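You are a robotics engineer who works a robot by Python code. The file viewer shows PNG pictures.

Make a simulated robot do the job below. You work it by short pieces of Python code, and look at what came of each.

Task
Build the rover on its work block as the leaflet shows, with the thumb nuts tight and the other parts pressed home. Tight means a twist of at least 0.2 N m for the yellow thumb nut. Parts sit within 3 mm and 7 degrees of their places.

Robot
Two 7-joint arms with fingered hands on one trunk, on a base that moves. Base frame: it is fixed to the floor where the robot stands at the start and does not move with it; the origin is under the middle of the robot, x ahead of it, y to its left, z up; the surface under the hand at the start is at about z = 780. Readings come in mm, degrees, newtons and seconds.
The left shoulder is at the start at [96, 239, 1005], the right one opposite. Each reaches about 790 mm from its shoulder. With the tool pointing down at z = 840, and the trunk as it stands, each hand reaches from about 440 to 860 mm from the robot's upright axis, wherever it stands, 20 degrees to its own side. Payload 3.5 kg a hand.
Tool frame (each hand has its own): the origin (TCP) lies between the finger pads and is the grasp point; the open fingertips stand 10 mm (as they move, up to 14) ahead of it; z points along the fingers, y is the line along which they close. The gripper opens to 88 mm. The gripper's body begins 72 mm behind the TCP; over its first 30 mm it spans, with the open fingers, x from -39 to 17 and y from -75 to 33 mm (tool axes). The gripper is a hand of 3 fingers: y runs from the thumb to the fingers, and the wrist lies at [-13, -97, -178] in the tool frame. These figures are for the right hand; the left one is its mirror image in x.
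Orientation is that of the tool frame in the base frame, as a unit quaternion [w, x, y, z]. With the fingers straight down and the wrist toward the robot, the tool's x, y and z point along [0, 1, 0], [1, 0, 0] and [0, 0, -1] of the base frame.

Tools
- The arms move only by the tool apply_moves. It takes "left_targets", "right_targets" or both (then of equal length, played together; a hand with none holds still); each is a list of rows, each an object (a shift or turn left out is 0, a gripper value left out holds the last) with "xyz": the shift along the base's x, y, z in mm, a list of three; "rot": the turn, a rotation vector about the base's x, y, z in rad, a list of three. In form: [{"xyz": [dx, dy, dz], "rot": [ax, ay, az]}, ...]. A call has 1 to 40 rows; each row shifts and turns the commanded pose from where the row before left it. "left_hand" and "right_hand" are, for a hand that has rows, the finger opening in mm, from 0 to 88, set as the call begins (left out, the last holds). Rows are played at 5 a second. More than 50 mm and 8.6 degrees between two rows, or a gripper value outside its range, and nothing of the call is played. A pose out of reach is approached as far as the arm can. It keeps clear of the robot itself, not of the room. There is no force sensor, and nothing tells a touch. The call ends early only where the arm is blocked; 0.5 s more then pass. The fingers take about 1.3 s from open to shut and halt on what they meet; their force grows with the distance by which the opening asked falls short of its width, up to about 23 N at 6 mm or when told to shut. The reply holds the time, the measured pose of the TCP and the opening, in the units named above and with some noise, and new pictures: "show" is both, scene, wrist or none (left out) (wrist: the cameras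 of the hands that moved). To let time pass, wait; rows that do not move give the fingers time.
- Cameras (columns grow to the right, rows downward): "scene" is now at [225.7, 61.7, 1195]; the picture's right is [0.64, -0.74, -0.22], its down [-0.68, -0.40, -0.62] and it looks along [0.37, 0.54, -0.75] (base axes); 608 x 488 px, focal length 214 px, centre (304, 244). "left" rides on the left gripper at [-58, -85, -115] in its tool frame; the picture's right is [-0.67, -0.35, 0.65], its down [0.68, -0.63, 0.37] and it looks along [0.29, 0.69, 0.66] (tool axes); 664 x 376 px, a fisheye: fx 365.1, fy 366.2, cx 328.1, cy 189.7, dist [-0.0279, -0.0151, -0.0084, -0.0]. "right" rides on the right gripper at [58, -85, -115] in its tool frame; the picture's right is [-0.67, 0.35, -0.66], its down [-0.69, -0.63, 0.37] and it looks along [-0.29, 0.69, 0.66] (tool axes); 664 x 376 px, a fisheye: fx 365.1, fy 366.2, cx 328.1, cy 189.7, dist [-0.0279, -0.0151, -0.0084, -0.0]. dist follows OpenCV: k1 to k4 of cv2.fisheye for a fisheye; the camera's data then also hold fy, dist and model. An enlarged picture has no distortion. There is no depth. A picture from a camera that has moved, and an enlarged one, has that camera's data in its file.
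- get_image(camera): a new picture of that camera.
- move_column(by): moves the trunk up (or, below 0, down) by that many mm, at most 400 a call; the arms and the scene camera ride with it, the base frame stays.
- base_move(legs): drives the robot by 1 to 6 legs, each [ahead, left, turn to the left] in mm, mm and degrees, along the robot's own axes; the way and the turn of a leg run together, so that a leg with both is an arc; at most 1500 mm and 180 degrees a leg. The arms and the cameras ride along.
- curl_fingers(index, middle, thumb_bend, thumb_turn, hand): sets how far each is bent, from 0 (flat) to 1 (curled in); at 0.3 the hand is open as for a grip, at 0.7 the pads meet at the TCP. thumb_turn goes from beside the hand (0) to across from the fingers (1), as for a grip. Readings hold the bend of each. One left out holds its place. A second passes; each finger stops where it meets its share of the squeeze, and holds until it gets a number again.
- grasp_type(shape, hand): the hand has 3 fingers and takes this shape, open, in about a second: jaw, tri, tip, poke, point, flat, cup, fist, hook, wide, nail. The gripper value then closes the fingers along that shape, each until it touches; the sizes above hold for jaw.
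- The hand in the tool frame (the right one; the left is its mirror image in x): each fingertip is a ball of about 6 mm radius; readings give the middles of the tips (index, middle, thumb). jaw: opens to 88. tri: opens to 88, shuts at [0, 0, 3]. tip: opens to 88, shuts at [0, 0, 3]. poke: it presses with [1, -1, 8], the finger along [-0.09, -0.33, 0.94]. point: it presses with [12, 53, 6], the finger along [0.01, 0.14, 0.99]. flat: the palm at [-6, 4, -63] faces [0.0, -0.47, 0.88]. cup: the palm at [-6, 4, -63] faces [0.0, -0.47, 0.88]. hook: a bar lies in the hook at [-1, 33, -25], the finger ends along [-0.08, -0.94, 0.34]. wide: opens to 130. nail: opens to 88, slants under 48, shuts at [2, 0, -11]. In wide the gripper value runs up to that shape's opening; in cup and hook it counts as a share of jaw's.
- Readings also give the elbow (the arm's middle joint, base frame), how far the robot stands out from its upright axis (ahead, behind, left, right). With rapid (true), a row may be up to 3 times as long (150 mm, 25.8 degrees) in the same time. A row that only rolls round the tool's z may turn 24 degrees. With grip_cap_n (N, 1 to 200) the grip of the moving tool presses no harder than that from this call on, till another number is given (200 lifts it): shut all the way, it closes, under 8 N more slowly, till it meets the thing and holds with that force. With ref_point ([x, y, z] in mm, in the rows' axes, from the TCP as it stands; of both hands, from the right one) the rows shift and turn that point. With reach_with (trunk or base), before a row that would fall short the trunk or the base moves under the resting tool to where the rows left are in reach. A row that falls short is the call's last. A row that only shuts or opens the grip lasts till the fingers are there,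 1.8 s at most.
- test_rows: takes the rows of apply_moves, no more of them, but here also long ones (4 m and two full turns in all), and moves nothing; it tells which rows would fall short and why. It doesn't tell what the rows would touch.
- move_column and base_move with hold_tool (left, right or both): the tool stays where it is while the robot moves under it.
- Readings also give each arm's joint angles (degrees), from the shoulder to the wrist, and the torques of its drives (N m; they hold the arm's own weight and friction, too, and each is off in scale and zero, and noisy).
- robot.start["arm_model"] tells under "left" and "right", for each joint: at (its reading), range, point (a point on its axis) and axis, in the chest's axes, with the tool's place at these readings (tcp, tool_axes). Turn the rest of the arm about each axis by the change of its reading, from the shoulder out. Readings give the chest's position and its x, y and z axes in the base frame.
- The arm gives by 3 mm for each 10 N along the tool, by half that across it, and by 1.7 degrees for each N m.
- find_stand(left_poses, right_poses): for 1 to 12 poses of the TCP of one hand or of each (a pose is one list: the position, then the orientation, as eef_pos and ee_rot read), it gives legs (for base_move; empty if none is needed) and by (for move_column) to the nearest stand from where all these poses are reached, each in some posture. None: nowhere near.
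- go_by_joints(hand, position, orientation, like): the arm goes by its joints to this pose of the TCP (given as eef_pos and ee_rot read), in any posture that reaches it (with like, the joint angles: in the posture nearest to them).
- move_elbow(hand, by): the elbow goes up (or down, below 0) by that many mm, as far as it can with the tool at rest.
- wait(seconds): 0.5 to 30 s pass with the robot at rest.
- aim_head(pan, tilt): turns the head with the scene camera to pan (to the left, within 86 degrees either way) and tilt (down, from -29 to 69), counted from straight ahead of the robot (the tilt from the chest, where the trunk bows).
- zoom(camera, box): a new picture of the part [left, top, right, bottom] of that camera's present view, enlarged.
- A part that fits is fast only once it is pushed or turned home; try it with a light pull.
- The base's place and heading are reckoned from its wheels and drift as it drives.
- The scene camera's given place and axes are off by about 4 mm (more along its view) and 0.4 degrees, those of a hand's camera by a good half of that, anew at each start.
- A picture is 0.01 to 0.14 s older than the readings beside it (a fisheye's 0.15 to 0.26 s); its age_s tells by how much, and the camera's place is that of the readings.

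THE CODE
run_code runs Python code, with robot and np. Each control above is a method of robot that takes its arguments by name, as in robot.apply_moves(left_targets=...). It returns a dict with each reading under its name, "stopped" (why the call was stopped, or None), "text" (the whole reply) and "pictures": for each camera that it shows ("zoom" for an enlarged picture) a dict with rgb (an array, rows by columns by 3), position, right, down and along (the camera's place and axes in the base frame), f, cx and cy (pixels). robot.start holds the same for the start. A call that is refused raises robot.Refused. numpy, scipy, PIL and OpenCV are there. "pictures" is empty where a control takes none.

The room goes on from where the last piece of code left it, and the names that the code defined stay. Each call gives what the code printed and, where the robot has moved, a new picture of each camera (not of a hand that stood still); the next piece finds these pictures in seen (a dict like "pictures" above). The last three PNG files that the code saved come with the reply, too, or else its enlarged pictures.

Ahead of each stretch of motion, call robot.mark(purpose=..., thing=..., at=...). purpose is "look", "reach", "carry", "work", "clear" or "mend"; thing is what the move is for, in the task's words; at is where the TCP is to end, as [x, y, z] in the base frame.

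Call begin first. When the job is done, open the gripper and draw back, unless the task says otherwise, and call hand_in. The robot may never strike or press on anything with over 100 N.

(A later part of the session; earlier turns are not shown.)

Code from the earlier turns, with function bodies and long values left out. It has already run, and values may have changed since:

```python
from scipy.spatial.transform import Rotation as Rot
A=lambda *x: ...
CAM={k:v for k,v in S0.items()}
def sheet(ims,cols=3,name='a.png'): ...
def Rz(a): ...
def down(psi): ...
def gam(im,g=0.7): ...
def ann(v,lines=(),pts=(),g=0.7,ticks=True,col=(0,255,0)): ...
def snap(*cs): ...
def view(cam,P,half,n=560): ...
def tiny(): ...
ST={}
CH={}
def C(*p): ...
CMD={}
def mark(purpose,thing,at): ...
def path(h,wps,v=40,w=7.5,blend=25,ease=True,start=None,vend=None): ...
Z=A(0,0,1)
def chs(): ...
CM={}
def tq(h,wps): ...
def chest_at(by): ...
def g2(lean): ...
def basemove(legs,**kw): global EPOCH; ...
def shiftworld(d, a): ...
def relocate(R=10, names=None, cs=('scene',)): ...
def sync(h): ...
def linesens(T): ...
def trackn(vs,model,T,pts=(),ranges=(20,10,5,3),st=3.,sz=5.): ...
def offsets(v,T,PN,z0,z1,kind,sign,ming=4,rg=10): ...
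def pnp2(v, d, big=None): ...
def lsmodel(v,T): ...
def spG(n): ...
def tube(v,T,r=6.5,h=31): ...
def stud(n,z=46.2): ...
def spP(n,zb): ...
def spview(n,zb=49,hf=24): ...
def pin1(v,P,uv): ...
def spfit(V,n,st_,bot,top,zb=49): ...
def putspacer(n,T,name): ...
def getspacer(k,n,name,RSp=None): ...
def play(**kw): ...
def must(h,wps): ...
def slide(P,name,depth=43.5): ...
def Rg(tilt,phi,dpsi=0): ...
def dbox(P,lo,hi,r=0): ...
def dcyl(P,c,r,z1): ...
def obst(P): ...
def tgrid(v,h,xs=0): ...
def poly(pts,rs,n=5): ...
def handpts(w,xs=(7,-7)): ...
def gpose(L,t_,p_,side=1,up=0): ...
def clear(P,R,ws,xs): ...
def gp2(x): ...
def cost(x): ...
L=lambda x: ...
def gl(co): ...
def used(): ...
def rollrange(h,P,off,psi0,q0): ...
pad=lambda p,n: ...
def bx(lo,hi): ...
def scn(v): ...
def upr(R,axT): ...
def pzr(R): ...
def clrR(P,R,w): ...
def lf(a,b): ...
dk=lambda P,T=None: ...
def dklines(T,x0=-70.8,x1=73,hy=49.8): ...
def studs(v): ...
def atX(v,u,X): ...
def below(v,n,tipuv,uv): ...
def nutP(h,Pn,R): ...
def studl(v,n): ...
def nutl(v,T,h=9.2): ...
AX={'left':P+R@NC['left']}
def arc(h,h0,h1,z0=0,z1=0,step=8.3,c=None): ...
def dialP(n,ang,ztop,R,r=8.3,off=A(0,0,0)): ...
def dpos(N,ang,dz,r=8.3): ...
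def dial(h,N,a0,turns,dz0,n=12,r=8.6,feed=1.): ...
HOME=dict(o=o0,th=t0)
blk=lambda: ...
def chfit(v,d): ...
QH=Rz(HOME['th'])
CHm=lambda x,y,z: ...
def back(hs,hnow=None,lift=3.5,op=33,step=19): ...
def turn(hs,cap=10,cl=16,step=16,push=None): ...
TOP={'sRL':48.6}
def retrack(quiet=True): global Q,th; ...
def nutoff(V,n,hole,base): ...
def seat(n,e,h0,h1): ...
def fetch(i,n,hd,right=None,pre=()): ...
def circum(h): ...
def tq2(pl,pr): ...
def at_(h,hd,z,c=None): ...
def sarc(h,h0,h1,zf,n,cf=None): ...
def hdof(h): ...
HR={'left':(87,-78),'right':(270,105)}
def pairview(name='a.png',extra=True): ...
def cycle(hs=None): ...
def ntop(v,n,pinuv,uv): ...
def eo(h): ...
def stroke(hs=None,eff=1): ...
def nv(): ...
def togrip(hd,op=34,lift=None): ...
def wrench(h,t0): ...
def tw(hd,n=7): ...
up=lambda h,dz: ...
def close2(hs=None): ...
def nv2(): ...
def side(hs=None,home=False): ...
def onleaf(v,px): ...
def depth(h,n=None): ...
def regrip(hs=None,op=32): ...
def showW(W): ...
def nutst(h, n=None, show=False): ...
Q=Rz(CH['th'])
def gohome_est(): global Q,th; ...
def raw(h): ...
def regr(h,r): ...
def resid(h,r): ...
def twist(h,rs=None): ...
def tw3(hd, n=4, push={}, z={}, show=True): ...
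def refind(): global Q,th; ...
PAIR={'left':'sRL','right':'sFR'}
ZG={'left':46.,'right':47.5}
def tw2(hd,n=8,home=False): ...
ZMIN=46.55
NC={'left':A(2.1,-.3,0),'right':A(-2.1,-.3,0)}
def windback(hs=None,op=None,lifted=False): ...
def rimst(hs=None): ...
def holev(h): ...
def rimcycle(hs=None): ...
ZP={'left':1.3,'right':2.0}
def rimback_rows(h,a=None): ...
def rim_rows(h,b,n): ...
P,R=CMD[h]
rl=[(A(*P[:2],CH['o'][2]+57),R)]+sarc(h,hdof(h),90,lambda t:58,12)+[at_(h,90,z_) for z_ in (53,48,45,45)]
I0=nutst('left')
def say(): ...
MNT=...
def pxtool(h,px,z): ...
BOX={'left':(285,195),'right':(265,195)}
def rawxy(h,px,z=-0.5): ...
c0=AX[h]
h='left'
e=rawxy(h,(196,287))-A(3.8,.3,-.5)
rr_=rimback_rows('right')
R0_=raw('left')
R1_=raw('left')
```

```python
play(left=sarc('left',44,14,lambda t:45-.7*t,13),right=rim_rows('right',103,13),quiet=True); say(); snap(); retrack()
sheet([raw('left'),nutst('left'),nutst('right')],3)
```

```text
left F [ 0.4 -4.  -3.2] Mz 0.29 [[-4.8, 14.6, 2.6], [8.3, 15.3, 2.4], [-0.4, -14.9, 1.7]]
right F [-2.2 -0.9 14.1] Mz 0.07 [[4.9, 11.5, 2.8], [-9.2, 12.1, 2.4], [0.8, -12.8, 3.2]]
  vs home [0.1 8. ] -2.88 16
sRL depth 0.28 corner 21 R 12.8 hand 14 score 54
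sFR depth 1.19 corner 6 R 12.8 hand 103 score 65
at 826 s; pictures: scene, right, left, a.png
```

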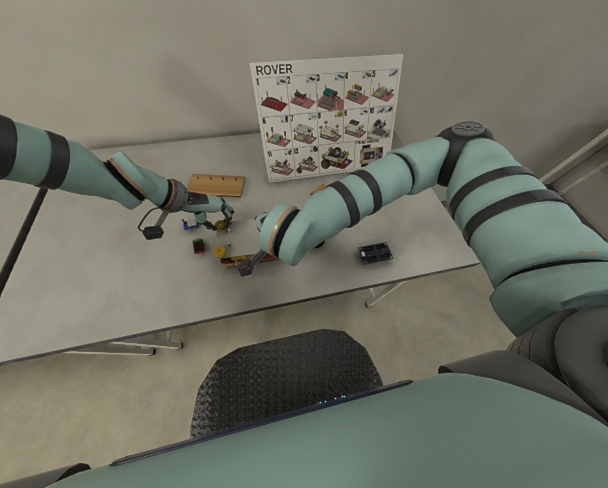

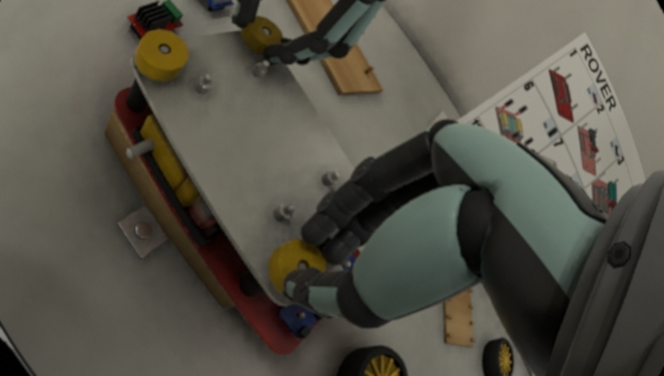

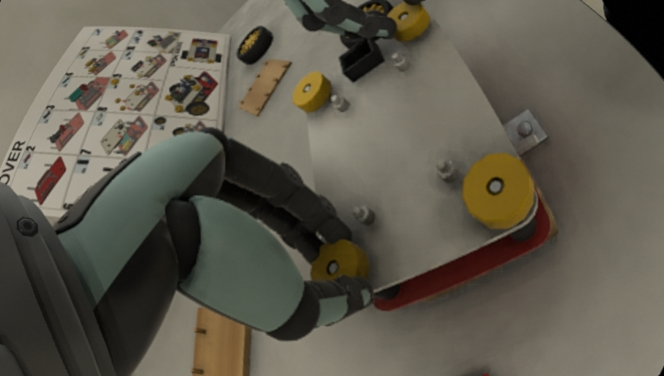

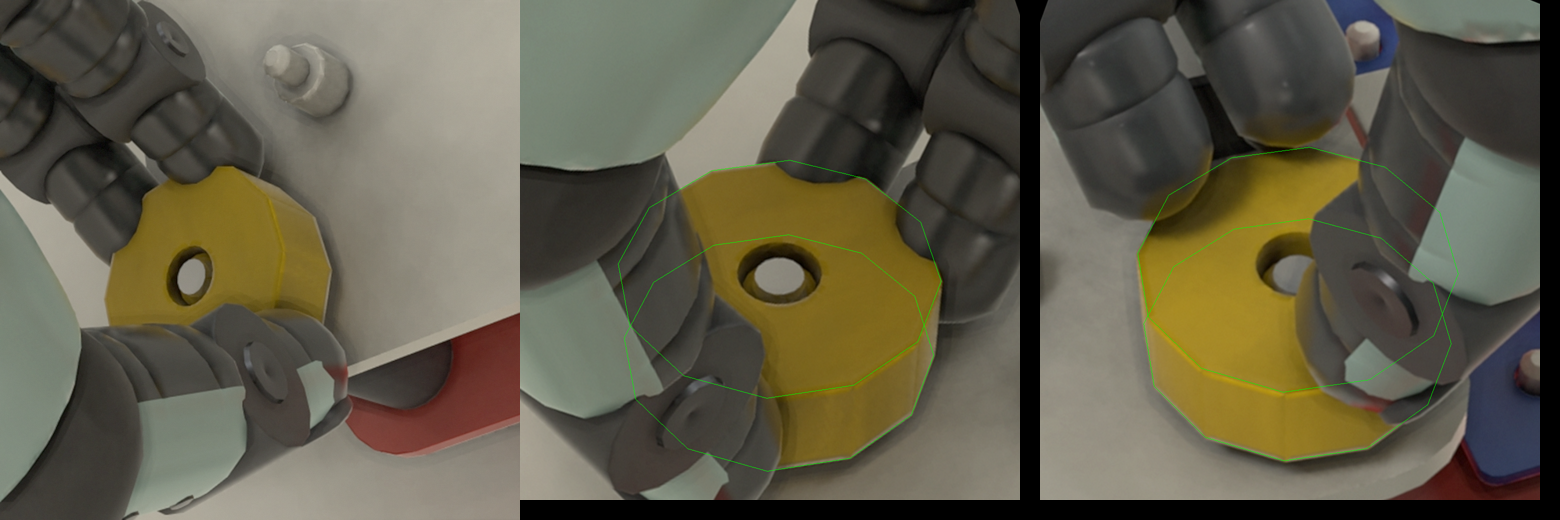

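```python
sync('left'); sync('right'); kw={}
d={h:CHm(*CM[PAIR[h]][:2],0)-stud(PAIR[h],0) for h in PAIR}; print({h:d[h]@QH for h in d})
d['right']=d['right']*1.3; d['left']=d['left']*1.2
for h,da in (('left',11),('right',0)):
    P,R=CMD[h]; piv=P+R@A(*NC[h][:2],0); kw[h]=[(piv+d[h]*t+Rz(da*t)@(P-piv)+(A(0,0,2*min(1,2*t)) if h=='right' else 0),Rz(da*t)@R) for t in (.12,.35,.65,.88,1,1)]; AX[h]=AX[h]+d[h]
play(**kw,quiet=True); say(); snap()
TOP['sFR']=47.4; gohome_est(); sync('right')
rr_=rimback_rows('right'); play(right=rr_[:8],rapid=True,quiet=True); snap(); gohome_est()
AX['right']=stud('sFR',0); h='right'; zt=TOP['sFR']
play(right=sarc(h,hdof(h),267,lambda t:zt+11.5,6)+[at_(h,267,zt+9),at_(h,267,zt+6),at_(h,267,zt+ZP[h])],rapid=True,quiet=True)
rimst(['right']); sheet([raw('left'),nutst('right')],2)
```

```text
sync left [-0.02  0.66 -0.59] read [-0.66 -0.92  1.07]
sync right [-0.45 -0.57  0.09] read [-0.42  0.    5.6 ]
{'left': array([ -2.02, -10.88,   0.  ]), 'right': array([ 1.82, -5.06,  0.  ])}
left F [-1.6 -1.9 -2.6] Mz 0.16 [[-4.3, 13.1, 3.6], [11.3, 14.5, 2.9], [3.0, -14.9, 1.9]]
right F [-0.9 -4.8 13.3] Mz 0.18 [[4.9, 11.5, 2.8], [-8.9, 14.8, 3.9], [-0.3, -12.4, 2.2]]
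  vs home [-2.9  3.2] 0.89 12
sync right [-0.05  0.49  0.17] read [2.09 0.91 4.53]
  vs home [-2.4  3.6] -0.3 50
right F [-0.  -3.  11.9] [[4.9, 11.5, 2.8], [-9.4, 12.3, 1.7], [-0.3, -12.7, 3.0]]
right F [-2.3  2.1 13.5] Mz 0.09
  vs home [-2.8  2.8] 0.64 13
sFR depth 0.75 corner 13 R 12.8 hand 103 score 68
at 837 s; pictures: scene, left, a.png
```

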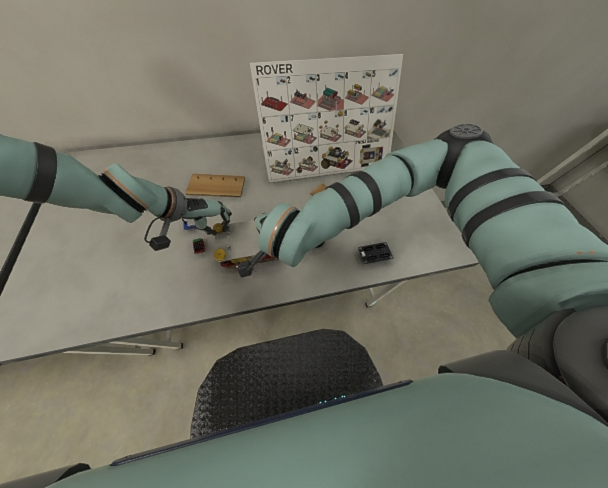

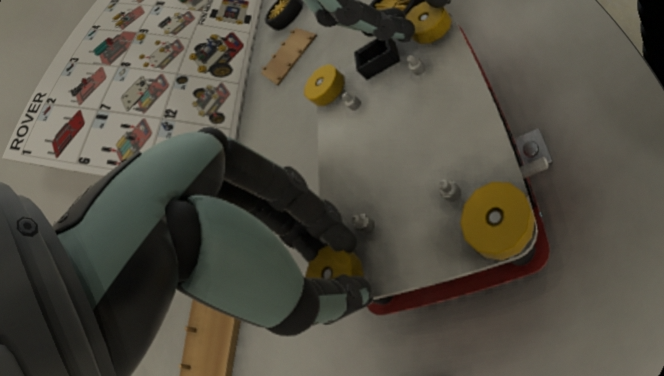

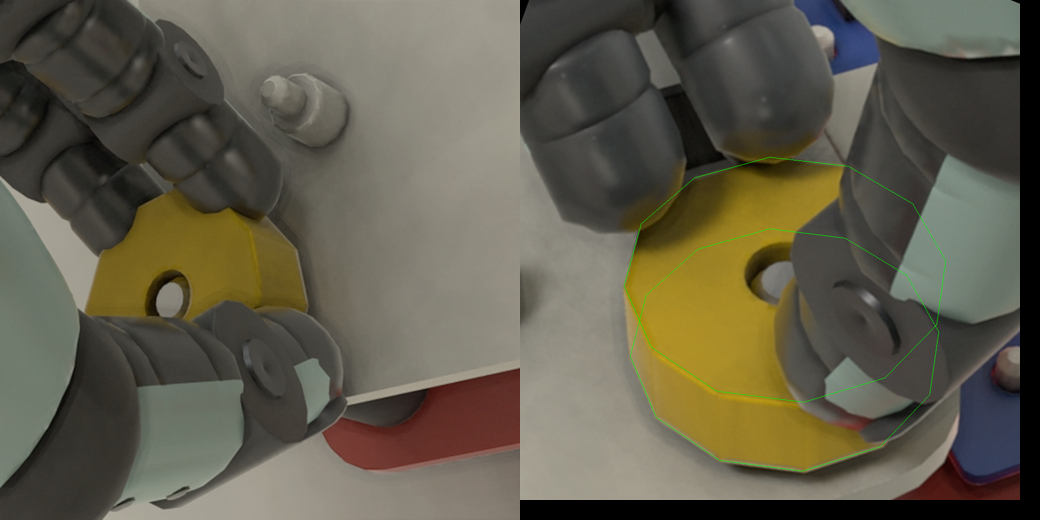

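```python
TOP['sFR']=46.95; sync('right'); sync('left')
h='left'; play(left=[up(h,0),up(h,0),up(h,5),up(h,11),up(h,13)],lh=29,quiet=True); snap(); AX[h]=stud('sRL',0); NC['left']=A(2.1,-.3,0); a=hdof(h)
rr_=rimback_rows('right'); rl=[at_(h,a,z_) for z_ in (58,58,57,55,52,49.5,48)]
play(left=rl,right=rr_[:7],lh=9,rh=10,rapid=True,quiet=True); snap(); retrack()
h='right'; AX[h]=stud('sFR',0); zt=TOP['sFR']
play(right=sarc(h,hdof(h),267,lambda t:zt+11.5,6)+[at_(h,267,zt+9),at_(h,267,zt+6),at_(h,267,zt+ZP[h])],rapid=True,quiet=True)
rimst(['right']); say(); sheet([raw('left'),raw('right'),nutst('right')],3)
```

```text
sync right [-0.22  0.02  0.64] read [-0.86  0.63  5.4 ]
sync left [ 0.65 -0.67  0.9 ] read [0.2  0.13 1.77]
  vs home [-2.7  3.1] 0.78 48
right F [-1.4 -1.9 11.5] [[5.8, 11.4, 4.1], [-9.4, 10.6, 2.0], [-0.2, -12.3, 3.3]]
right F [-4.5 -0.  12.8] Mz 0.11
  vs home [-3.   3.1] 1.42 11
left F [-1.4 -0.7 17.1] Mz 0.06 [[-5.2, 10.1, 3.9], [10.0, 11.2, 3.0], [-0.2, -11.0, 2.3]]
right F [-4.5 -0.  12.8] Mz 0.11 [[5.6, 11.0, 3.0], [-9.6, 11.5, 2.3], [-0.6, -11.7, 2.0]]
sFR depth 0.41 corner 26 R 12.8 hand 103 score 63
at 850 s; pictures: scene, left, a.png
```

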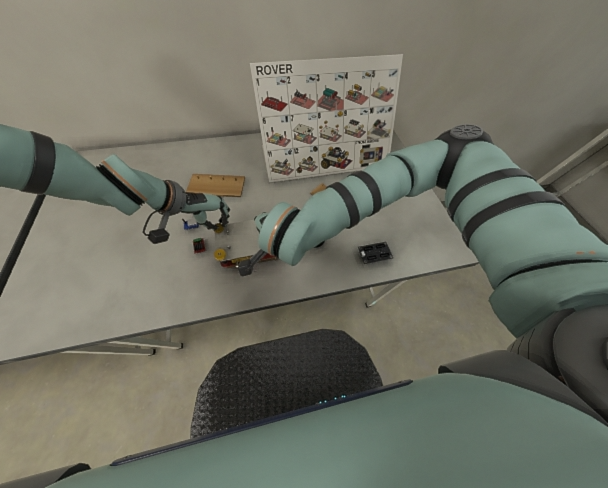

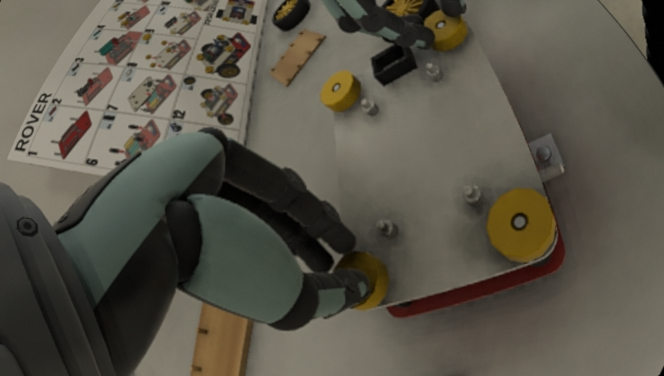

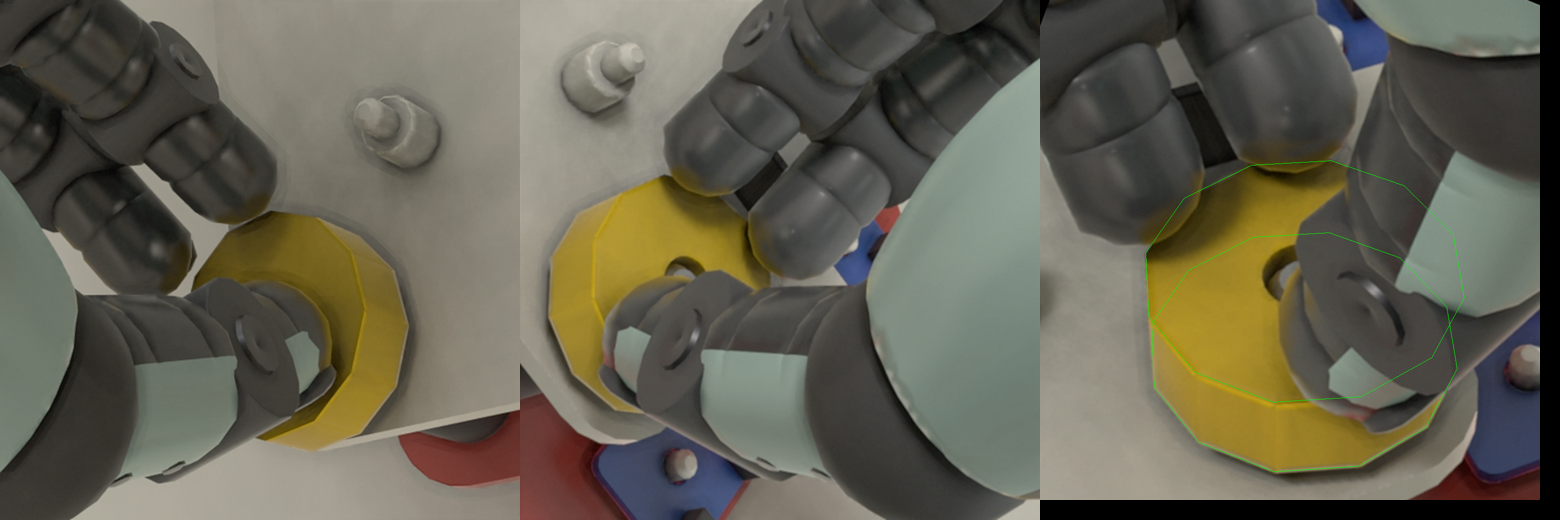

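```python
h='right'; TOP['sFR']=46.6; sync(h); zt=46.6
rr_=rimback_rows(h,255); play(right=rr_[:8],rh=11,rapid=True,quiet=True); snap(); retrack(); AX[h]=stud('sFR',0)
play(right=sarc(h,hdof(h),255,lambda t:zt+11.5,5)+[at_(h,255,zt+9.5)]*2,rapid=True,quiet=True); snap()
sheet([raw(h),nutst(h)],2)
```

```text
sync right [-0.23 -0.16  0.15] read [-0.05  0.06  5.53]
  vs home [-3.3  3.2] 1.41 55
sFR depth 0.18 corner 27 R 12.7 hand 255 score 87
at 854 s; pictures: scene, right, a.png
```

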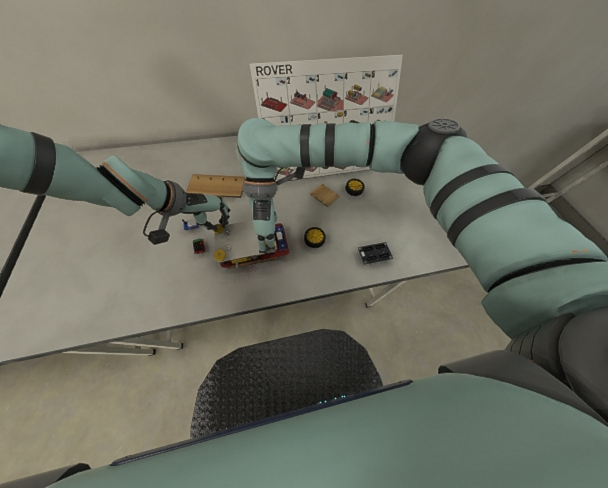

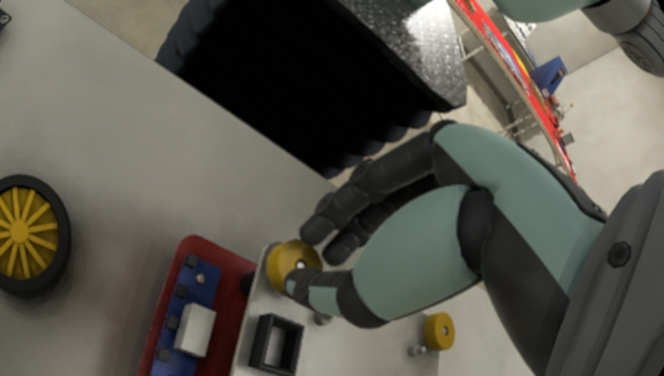

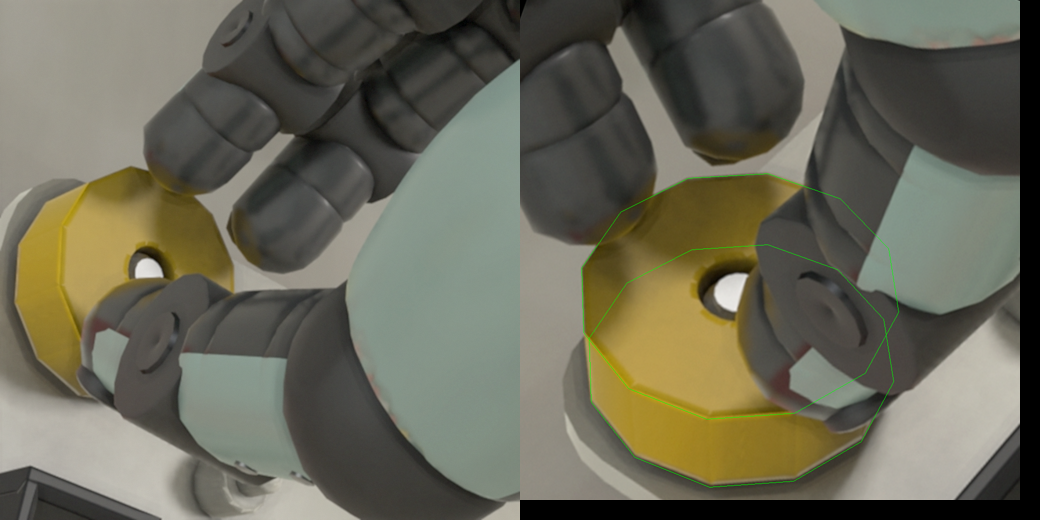

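```python
e=rawxy(h,(149,267),10.5)+A(.1,-2.1,0); print(e); e=e-A(-1.8,-.3,10.5); print(e)
AX[h]=AX[h]+CMD[h][1]@A(e[0],e[1],0)*.8
zp=-2
play(right=[at_(h,255,zt+z_) for z_ in (7,4,1,zp,zp)],quiet=True); say(); snap(h); R0_=raw(h); nutst(h)
ims=[R0_]
for b in (235,215):
    play(right=sarc(h,hdof(h),b,lambda t:zt+zp,4)+[at_(h,b,zt+zp)],quiet=True); say(); snap(); retrack(); nutst(h); ims.append(raw(h))
sheet(ims,3)
```

```text
[-2.46  0.37 10.5 ]
[-0.66  0.67  0.  ]
left F [-0.2  1.  17.3] Mz 0.06 [[-5.2, 10.1, 3.9], [10.0, 11.2, 3.0], [0.3, -11.4, 1.8]]
right F [-0.3 -1.7 22.2] Mz 0.02 [[5.8, 10.4, 2.7], [-9.2, 9.2, 1.9], [0.1, -11.4, 1.1]]
sFR depth 0.29 corner 27 R 12.7 hand 255 score 56
left F [-1.3 -0.3 16. ] Mz 0.03 [[-5.2, 10.1, 3.9], [10.0, 11.2, 3.0], [0.3, -11.4, 1.8]]
right F [-4.5 -2.9 22.2] Mz 0.04 [[5.8, 10.4, 2.7], [-9.2, 9.2, 1.9], [-1.3, -11.8, 2.2]]
  vs home [-3.5  3.2] 1.42 56
sFR depth 0.22 corner 15 R 12.7 hand 235 score 66
left F [-1.9  0.  16.9] Mz 0.01 [[-5.2, 10.1, 3.9], [10.0, 11.2, 3.0], [0.3, -11.5, 3.2]]
right F [-4.5 -3.2 20.4] Mz 0.03 [[6.6, 9.5, 3.1], [-9.4, 9.6, 2.0], [-2.6, -12.2, 2.0]]
  vs home [-3.5  3.3] 1.41 57
sFR depth 0.18 corner 3 R 12.9 hand 215 score 75
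at 859 s; pictures: scene, right, a.png
```

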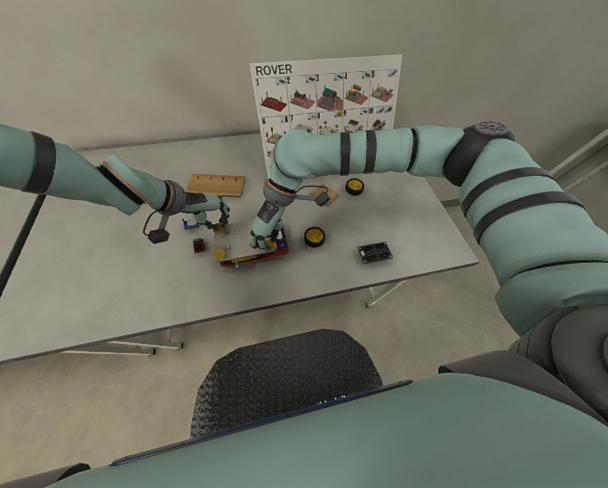

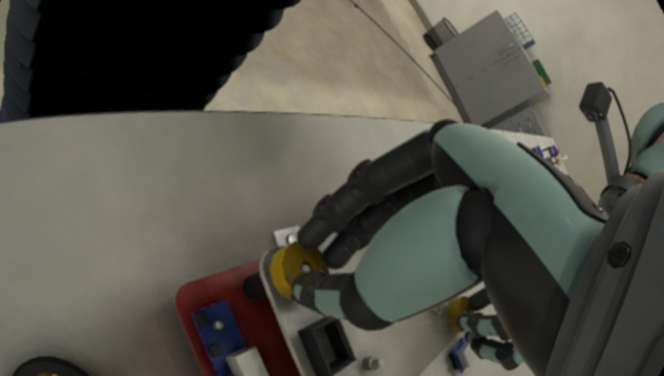

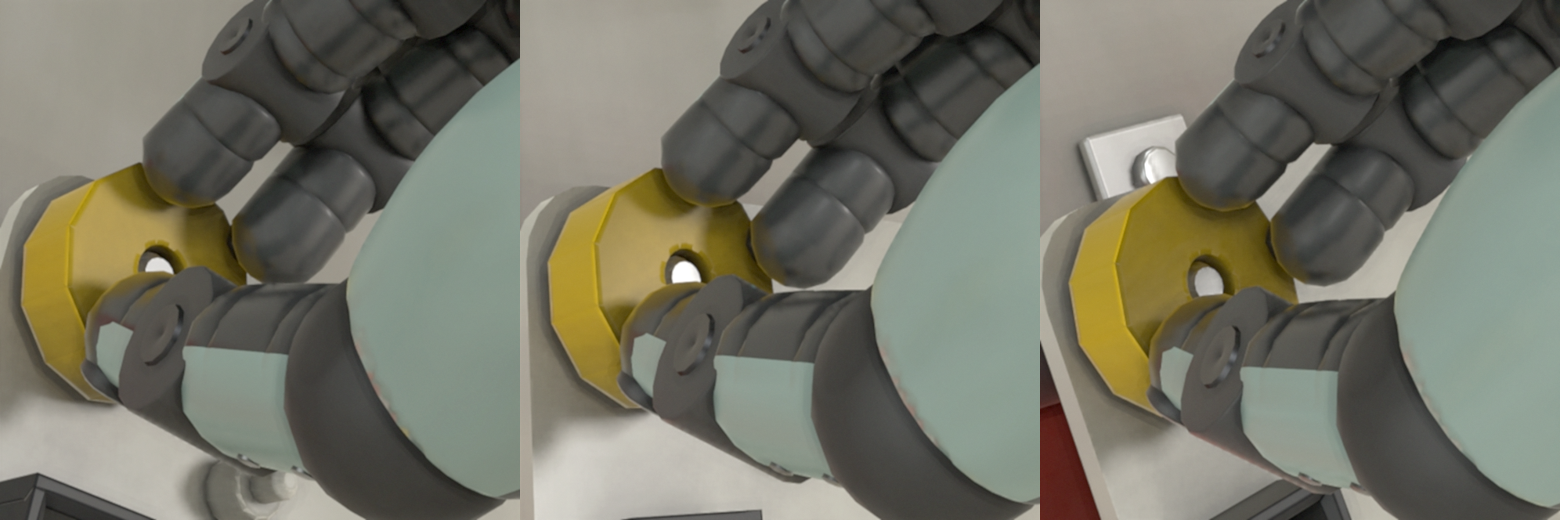

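```python
zp=-4.5; AX[h]=AX[h]+CMD[h][1]@A(.8,.5,0); ims=[]
for b in (195,175):
    play(right=sarc(h,hdof(h),b,lambda t:zt+zp,4)+[at_(h,b,zt+zp)],quiet=True); say(); snap(); retrack(); nutst(h); ims.append(raw(h))
sheet(ims,3)
```

```text
left F [-2.  -1.4 15.3] Mz -0.00 [[-5.2, 10.1, 3.9], [10.0, 11.2, 3.0], [0.3, -11.0, 1.0]]
right F [-1.7 -0.6 25.6] Mz 0.15 [[4.9, 8.6, 1.9], [-9.1, 9.7, 1.4], [-5.3, -11.7, 0.6]]
  vs home [-3.4  3.4] 1.44 50
sFR depth 0.25 corner 26 R 12.7 hand 195 score 69
left F [-2.4 -1.4 14.8] Mz -0.01 [[-5.2, 10.1, 3.9], [10.0, 11.2, 3.0], [0.3, -11.0, 1.0]]
right F [-2.9 -0.4 22.9] Mz 0.27 [[4.7, 9.4, 2.8], [-9.5, 7.0, 0.4], [-7.8, -11.5, 1.6]]
  vs home [-3.5  3.5] 1.52 47
sFR depth 0.28 corner 15 R 12.7 hand 175 score 71
at 861 s; pictures: scene, right, a.png
```

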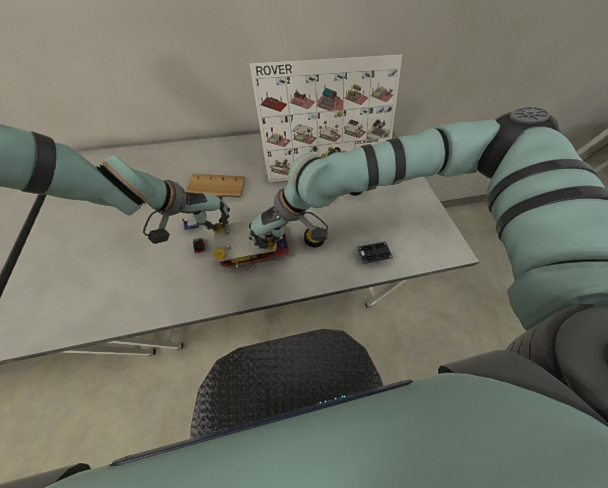

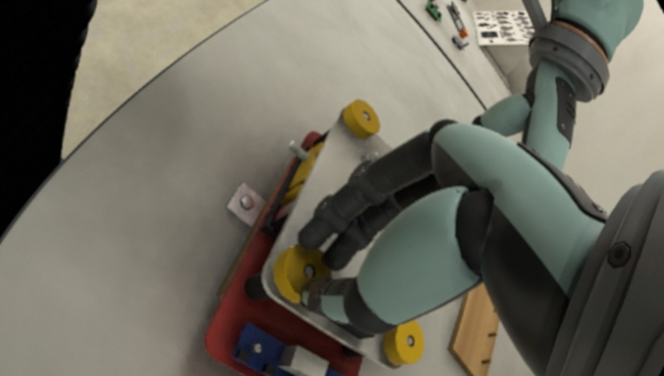

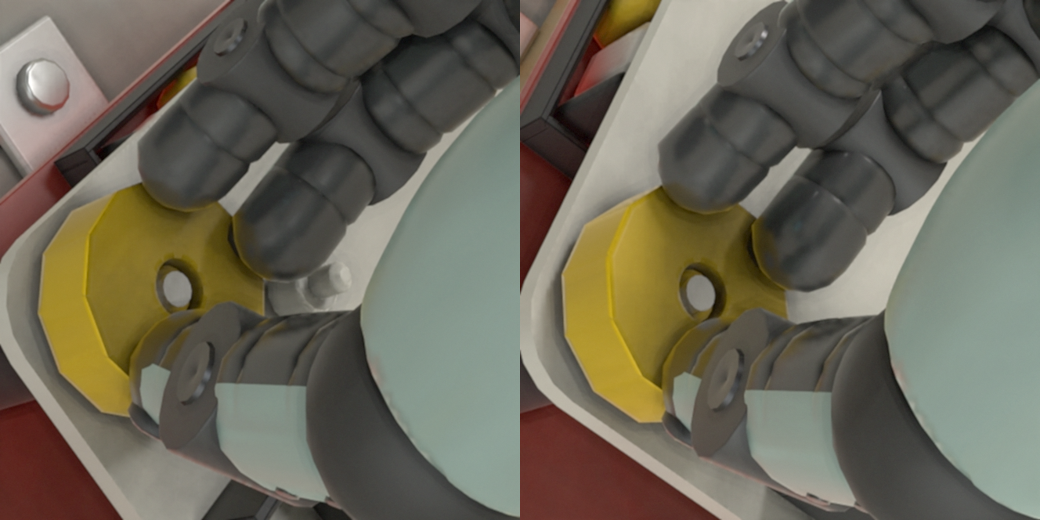

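```python
ims=[]; zp=-5.5
for b in (158,):
    play(right=sarc(h,hdof(h),b,lambda t:zt+zp,4)+[at_(h,b,zt+zp)],quiet=True); say(); snap(); retrack(); ims+=[nutst(h),raw(h)]
sheet(ims,3)
```

```text
left F [-2.6 -1.2 14.8] Mz -0.00 [[-5.2, 10.1, 3.9], [10.0, 11.2, 3.0], [0.3, -11.0, 1.0]]
right F [-1.3 -1.8 26.4] Mz 0.13 [[4.6, 8.3, 1.3], [-9.5, 7.0, 0.4], [-9.2, -11.0, 0.7]]
  vs home [-3.4  3.3] 1.55 52
sFR depth 0.26 corner 13 R 12.8 hand 158 score 55
at 863 s; pictures: scene, right, a.png
```

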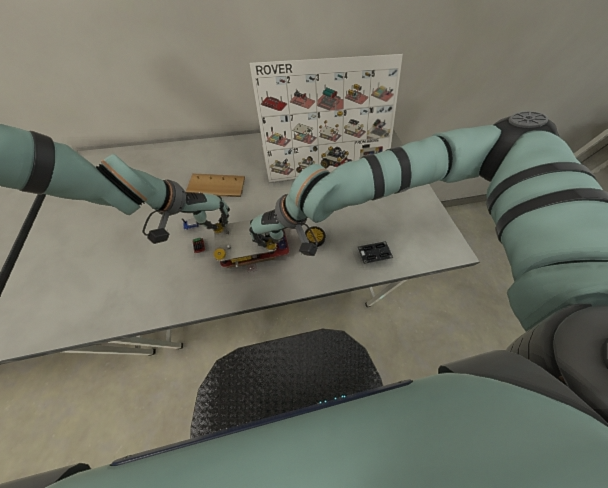

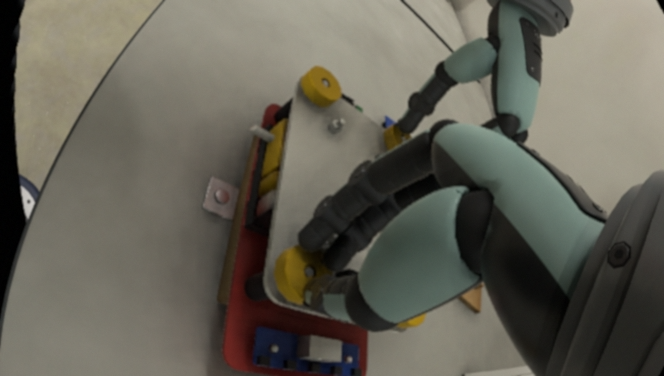

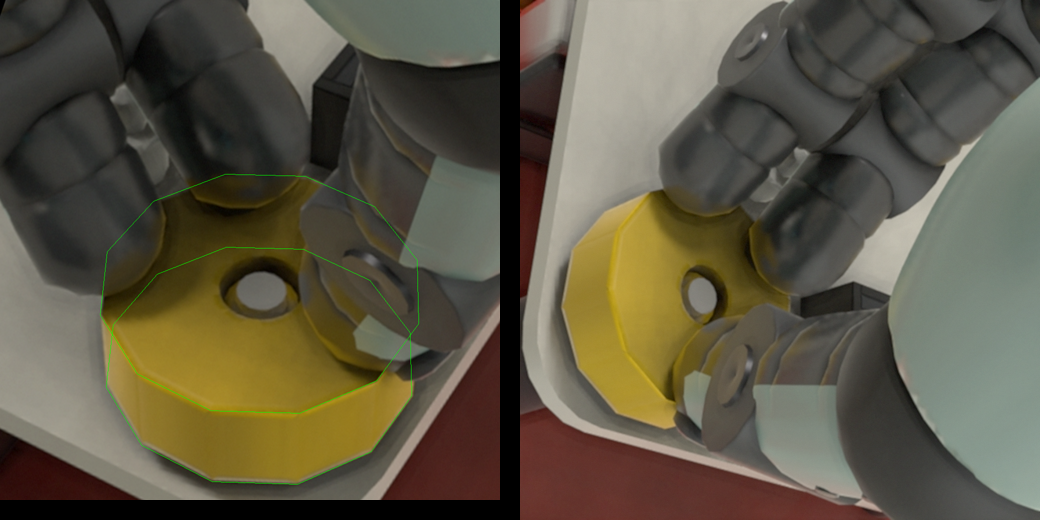

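```python
sync('left'); sync('right')
def steady(n,lean,dz):
    R=Rot.from_rotvec(QH@A(-np.radians(lean),0,0)).as_matrix()@down(HOME['th']+180); tip=A(-9,6,3) if lean>0 else A(5,6,3)
    return (stud(n,46.5+6+dz)-R@tip,R)
Ps,Rs_=steady('sFL',15,-5.5); print(Rs_[:,2]@QH)
AX['left']=stud('sFR',0); NC['left']=A(1.0,0,0)
Pr,Rr=CMD['right']; Pl,Rl=CMD['left']
pr=path('right',[(A(*Pr[:2],CH['o'][2]+66),Rr),(Ps+24*Z,Rs_),(Ps+8*Z,Rs_),(Ps,Rs_)],v=22,blend=12,vend=3)
pl=path('left',[(A(*Pl[:2],CH['o'][2]+66),Rl),(C(-30,-42,72),at_('left',20,60)[1]),at_('left',20,64),at_('left',20,55)],v=22,blend=20,vend=5)
print(len(pl),len(pr),tq2(pl,pr))
print(tq('left',[at_('left',20,55),at_('left',20,45),at_('left',-25,45)]))
tiny()
```

```text
sync left [-0.28  0.48 -0.75] read [ 1.3  -2.41  6.33]
sync right [-0.15 -0.11 -0.15] read [-1.79  2.29 10.23]
[-0.   -0.26 -0.97]
12 10 every row is in reach
every row is in reach
at 863 s; pictures: scene, a.png
```

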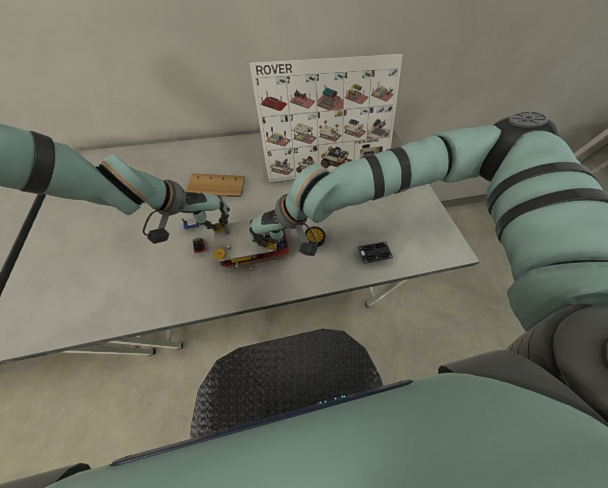

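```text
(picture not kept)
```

```python
mark('reach','thumb nuts',stud('sFR',45))
play(right=[(A(*Pr[:2],CH['o'][2]+z_),Rr) for z_ in (47,54,62,66)],left=[(A(*Pl[:2],CH['o'][2]+z_),Rl) for z_ in (Pl[2]-CH['o'][2],Pl[2]-CH['o'][2],53,60)],quiet=True)
sync('left'); sync('right'); snap(); retrack(); PAIR={'left':'sFR','right':'sFL'}
Ps,Rs_=steady('sFL',15,-5.5); AX['left']=stud('sFR',0)
pr=path('right',[(Ps+24*Z,Rs_),(Ps+8*Z,Rs_),(Ps,Rs_)],v=22,blend=12,vend=3)
pl=path('left',[(C(-50,20,72),Rl),(C(-25,-42,72),at_('left',20,60)[1]),at_('left',20,64),at_('left',20,55)],v=20,blend=20,vend=5)
play(left=pl+[pl[-1]],right=pr,lh=33,rh=0,quiet=True); say(); snap()
sheet([raw('left'),raw('right'),gam(view('scene',C(58,0,90),140,520)['rgb'],.8)],3)
```

```text
sync left [0.   0.   0.05] read [-0.4  -0.41  0.93]
sync right [ 0.3  -0.5   0.48] read [ 0.71  0.09 -0.8 ]
  vs home [-3.3  3.4] 1.59 54
left F [-0.2  0.1  0.2] Mz 0.03 [[-4.1, 22.0, 4.3], [10.8, 23.1, 2.9], [0.4, -24.1, 2.3]]
right F [-1.5 -0.4  8.9] Mz 0.08 [[5.7, 2.5, 3.3], [-6.7, 2.1, 2.4], [0.1, 2.1, 1.1]]
at 868 s; pictures: scene, right, left, a.png
```

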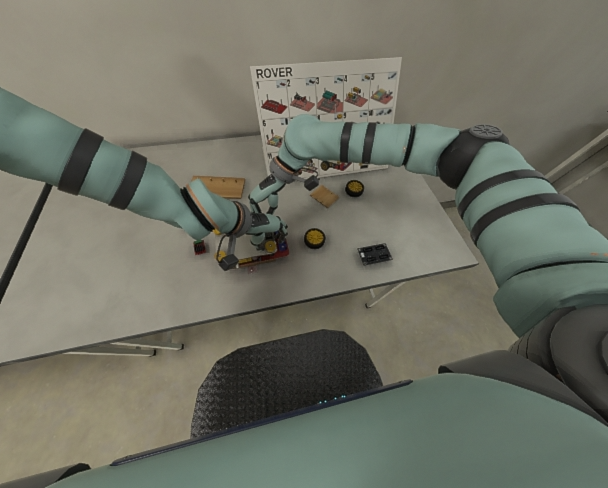

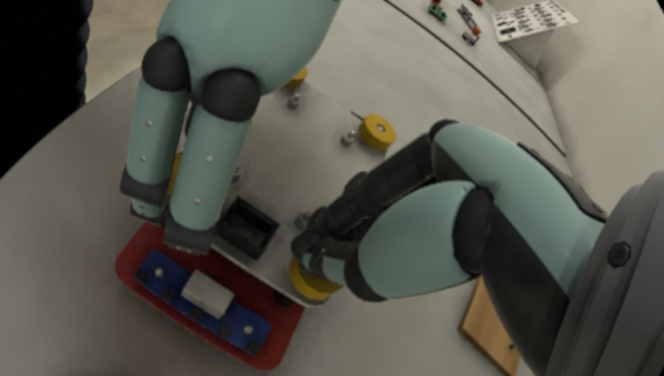

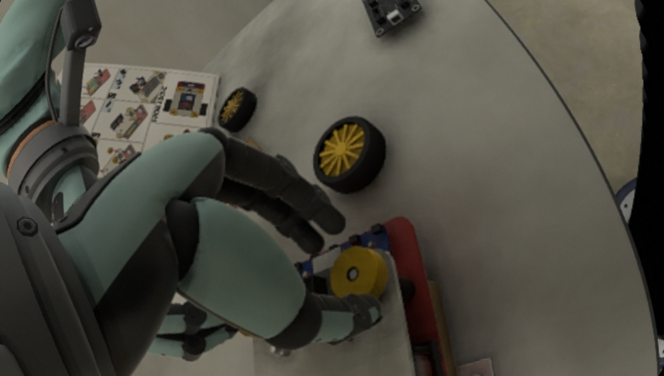

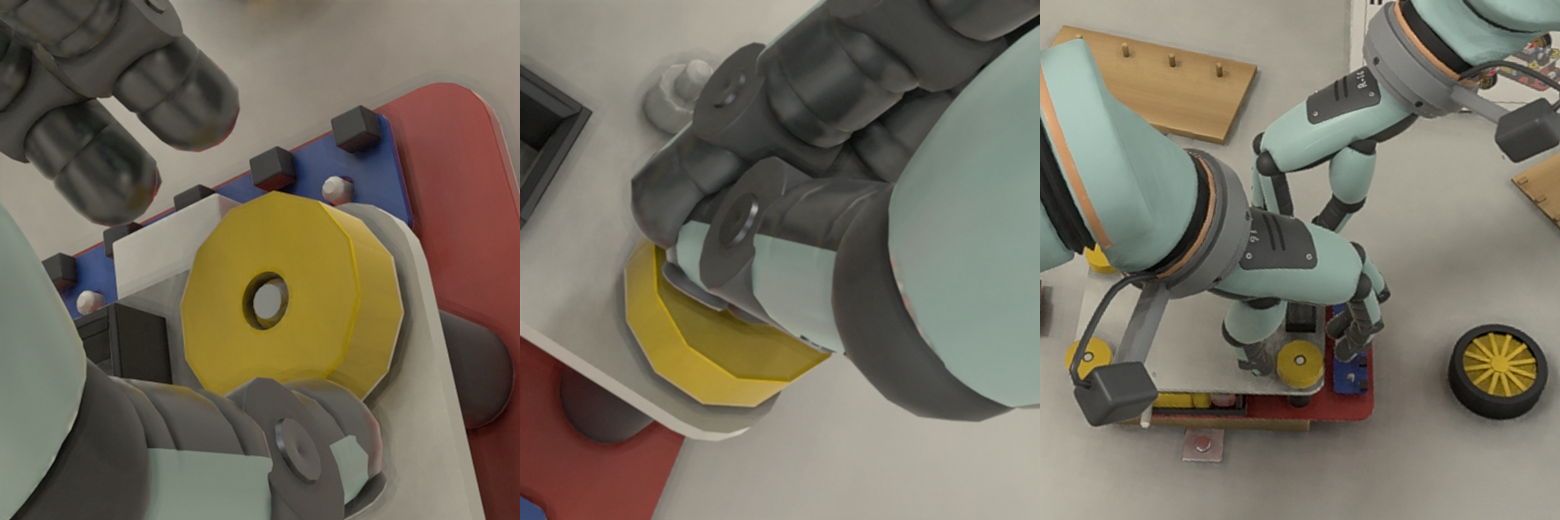

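```python
h='left'; e=rawxy(h,(266,300),9.5)-A(3.8,.3,9.5); print(e); AX[h]=AX[h]+CMD[h][1]@A(e[0],e[1],0)
play(left=[at_(h,20,z_) for z_ in (51,47,44.7,44.7)],right=[(CMD['right'][0]-1.5*Z,CMD['right'][1])],quiet=True); snap(); R0_=raw(h); nutst(h)
mark('work','thumb nuts',CMD['left'][0]); close2(['left']); R1_=raw(h)
play(left=sarc(h,20,-5,lambda t:44.7,5)+[at_(h,-5,44.7)],quiet=True); say(); snap(); nutst(h)
sheet([R0_,R1_,raw(h)],3)
```

```text
[ 0.61 -1.72  0.  ]
sFR depth 0.33 corner 13 R 12.8 hand 20 score 106
left [[-7.0, 13.4, 3.1], [9.7, 13.9, 3.4], [-0.8, -16.0, 1.6]] [-0.23, -0.14, -0.01]
left F [ 2.6  1.4 -0. ] Mz 0.26 [[-4.6, 13.8, 3.5], [9.0, 11.6, 2.3], [-5.8, -15.9, 2.0]]
right F [-3.2  1.4 11.4] Mz 0.01 [[5.7, 2.5, 3.3], [-6.7, 2.1, 2.4], [0.1, 2.1, 1.1]]
sFR depth 0.30 corner 8 R 12.8 hand -5 score 39
at 872 s; pictures: scene, left, a.png
```

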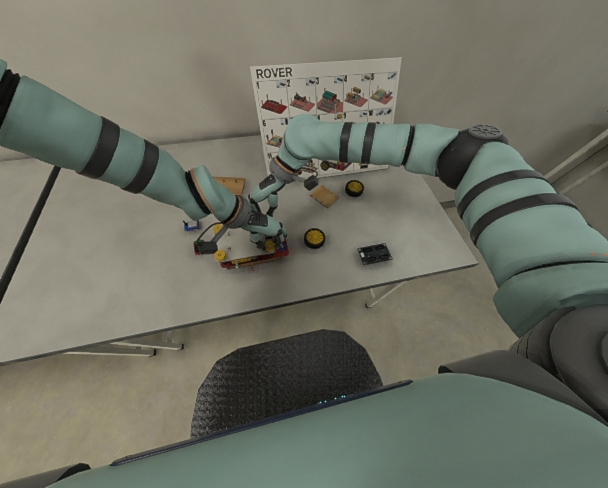

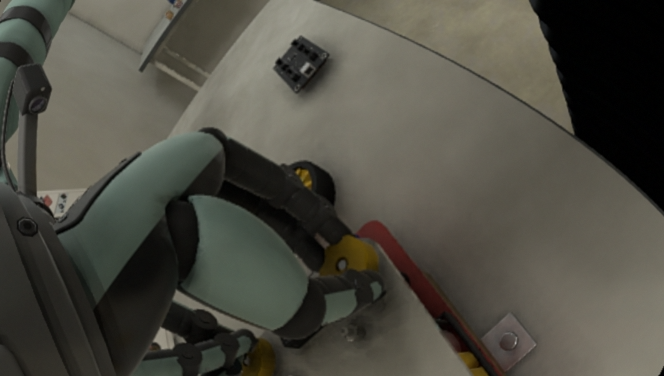

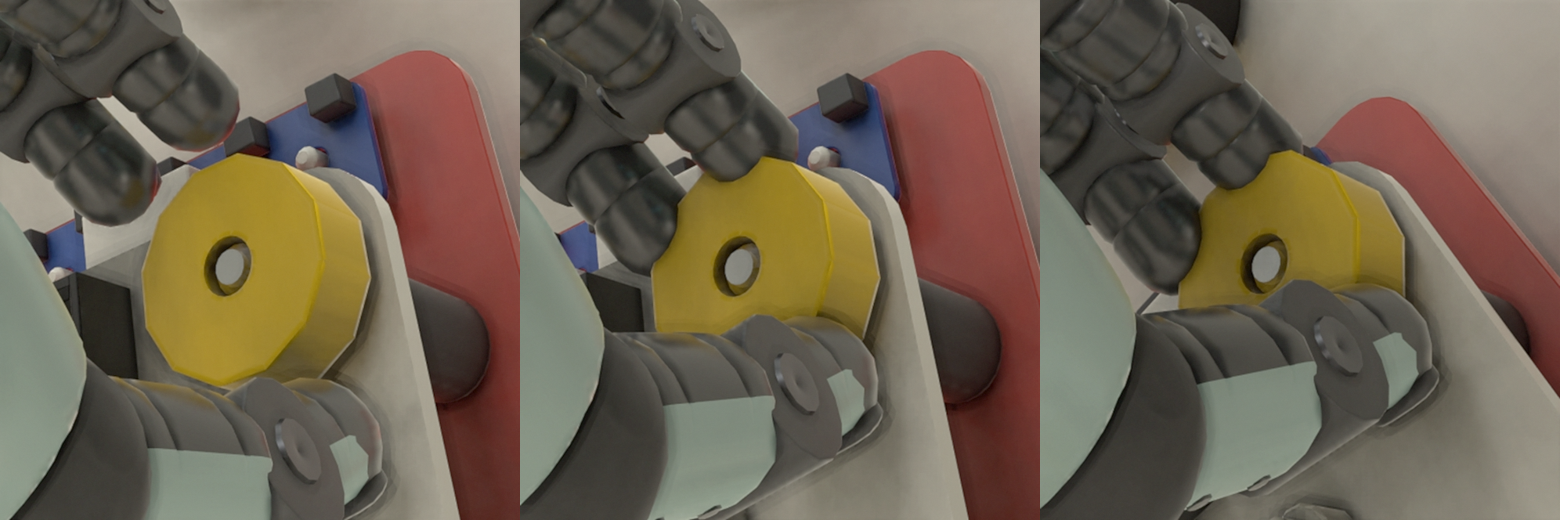

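```python
play(left=sarc(h,-5,-24,lambda t:44.7,5)+[at_(h,-24,44.7)],quiet=True); say(); snap(); I0=nutst(h)
sheet([I0,raw(h),CAM['right']['rgb']],3)
```

```text
left F [-0.2  0.8 -0.3] Mz 0.13 [[-2.6, 15.8, 4.5], [9.2, 10.2, 2.0], [1.7, -15.1, 2.1]]
right F [-3.9  0.7 11. ] Mz 0.05 [[5.7, 2.5, 3.3], [-6.7, 2.1, 2.4], [0.1, 2.1, 1.1]]
sFR depth 0.27 corner 26 R 12.9 hand -24 score 59
at 874 s; pictures: scene, left, a.png
```

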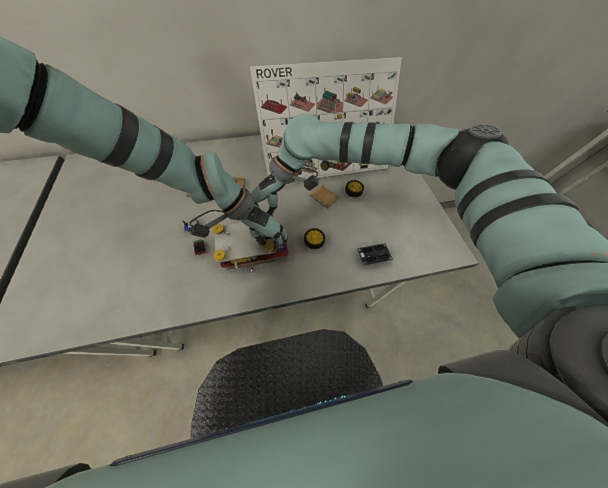

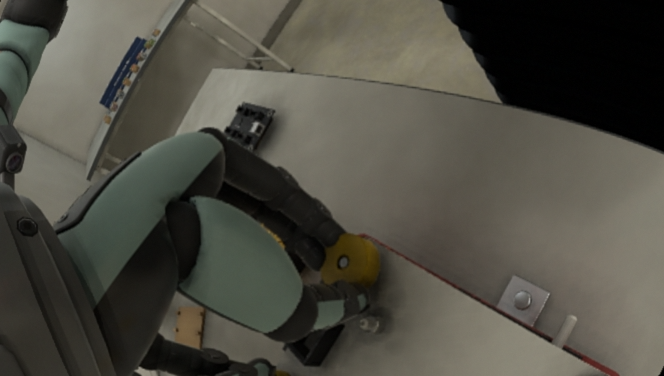

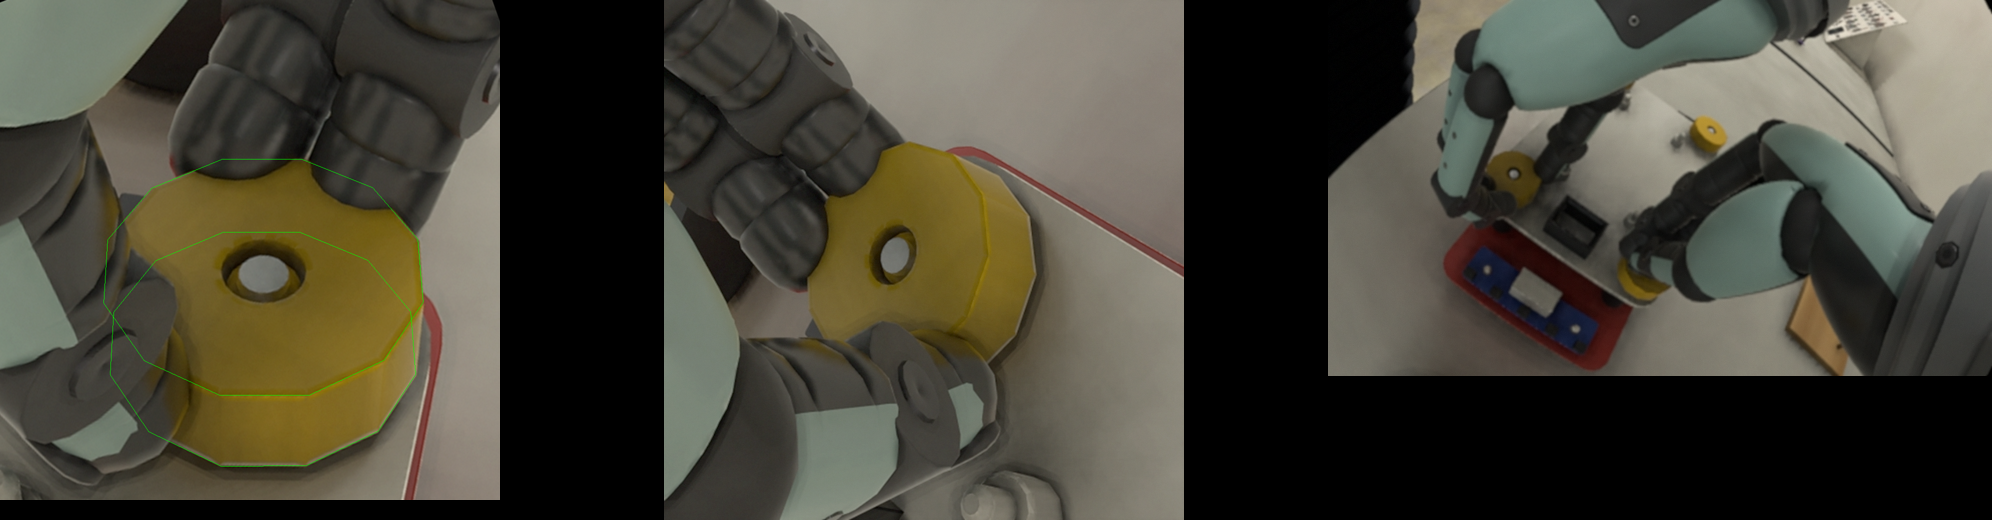

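```python
c0=dict(CH); w=retrack(); v=view('scene',C(10,0,25),110,800); I0=nutst('left')
print(c0['th'],CH['th'])
sheet([ann(v,dklines((Q,C(0,0,34.5))),g=.8),I0],2)
```

```text
vs home [-4.2  5.2] 0.42 34
sFR depth 0.26 corner 27 R 12.9 hand -24 score 58
-68.11861476899483 -69.2877426793832
at 874 s; pictures: a.png
```

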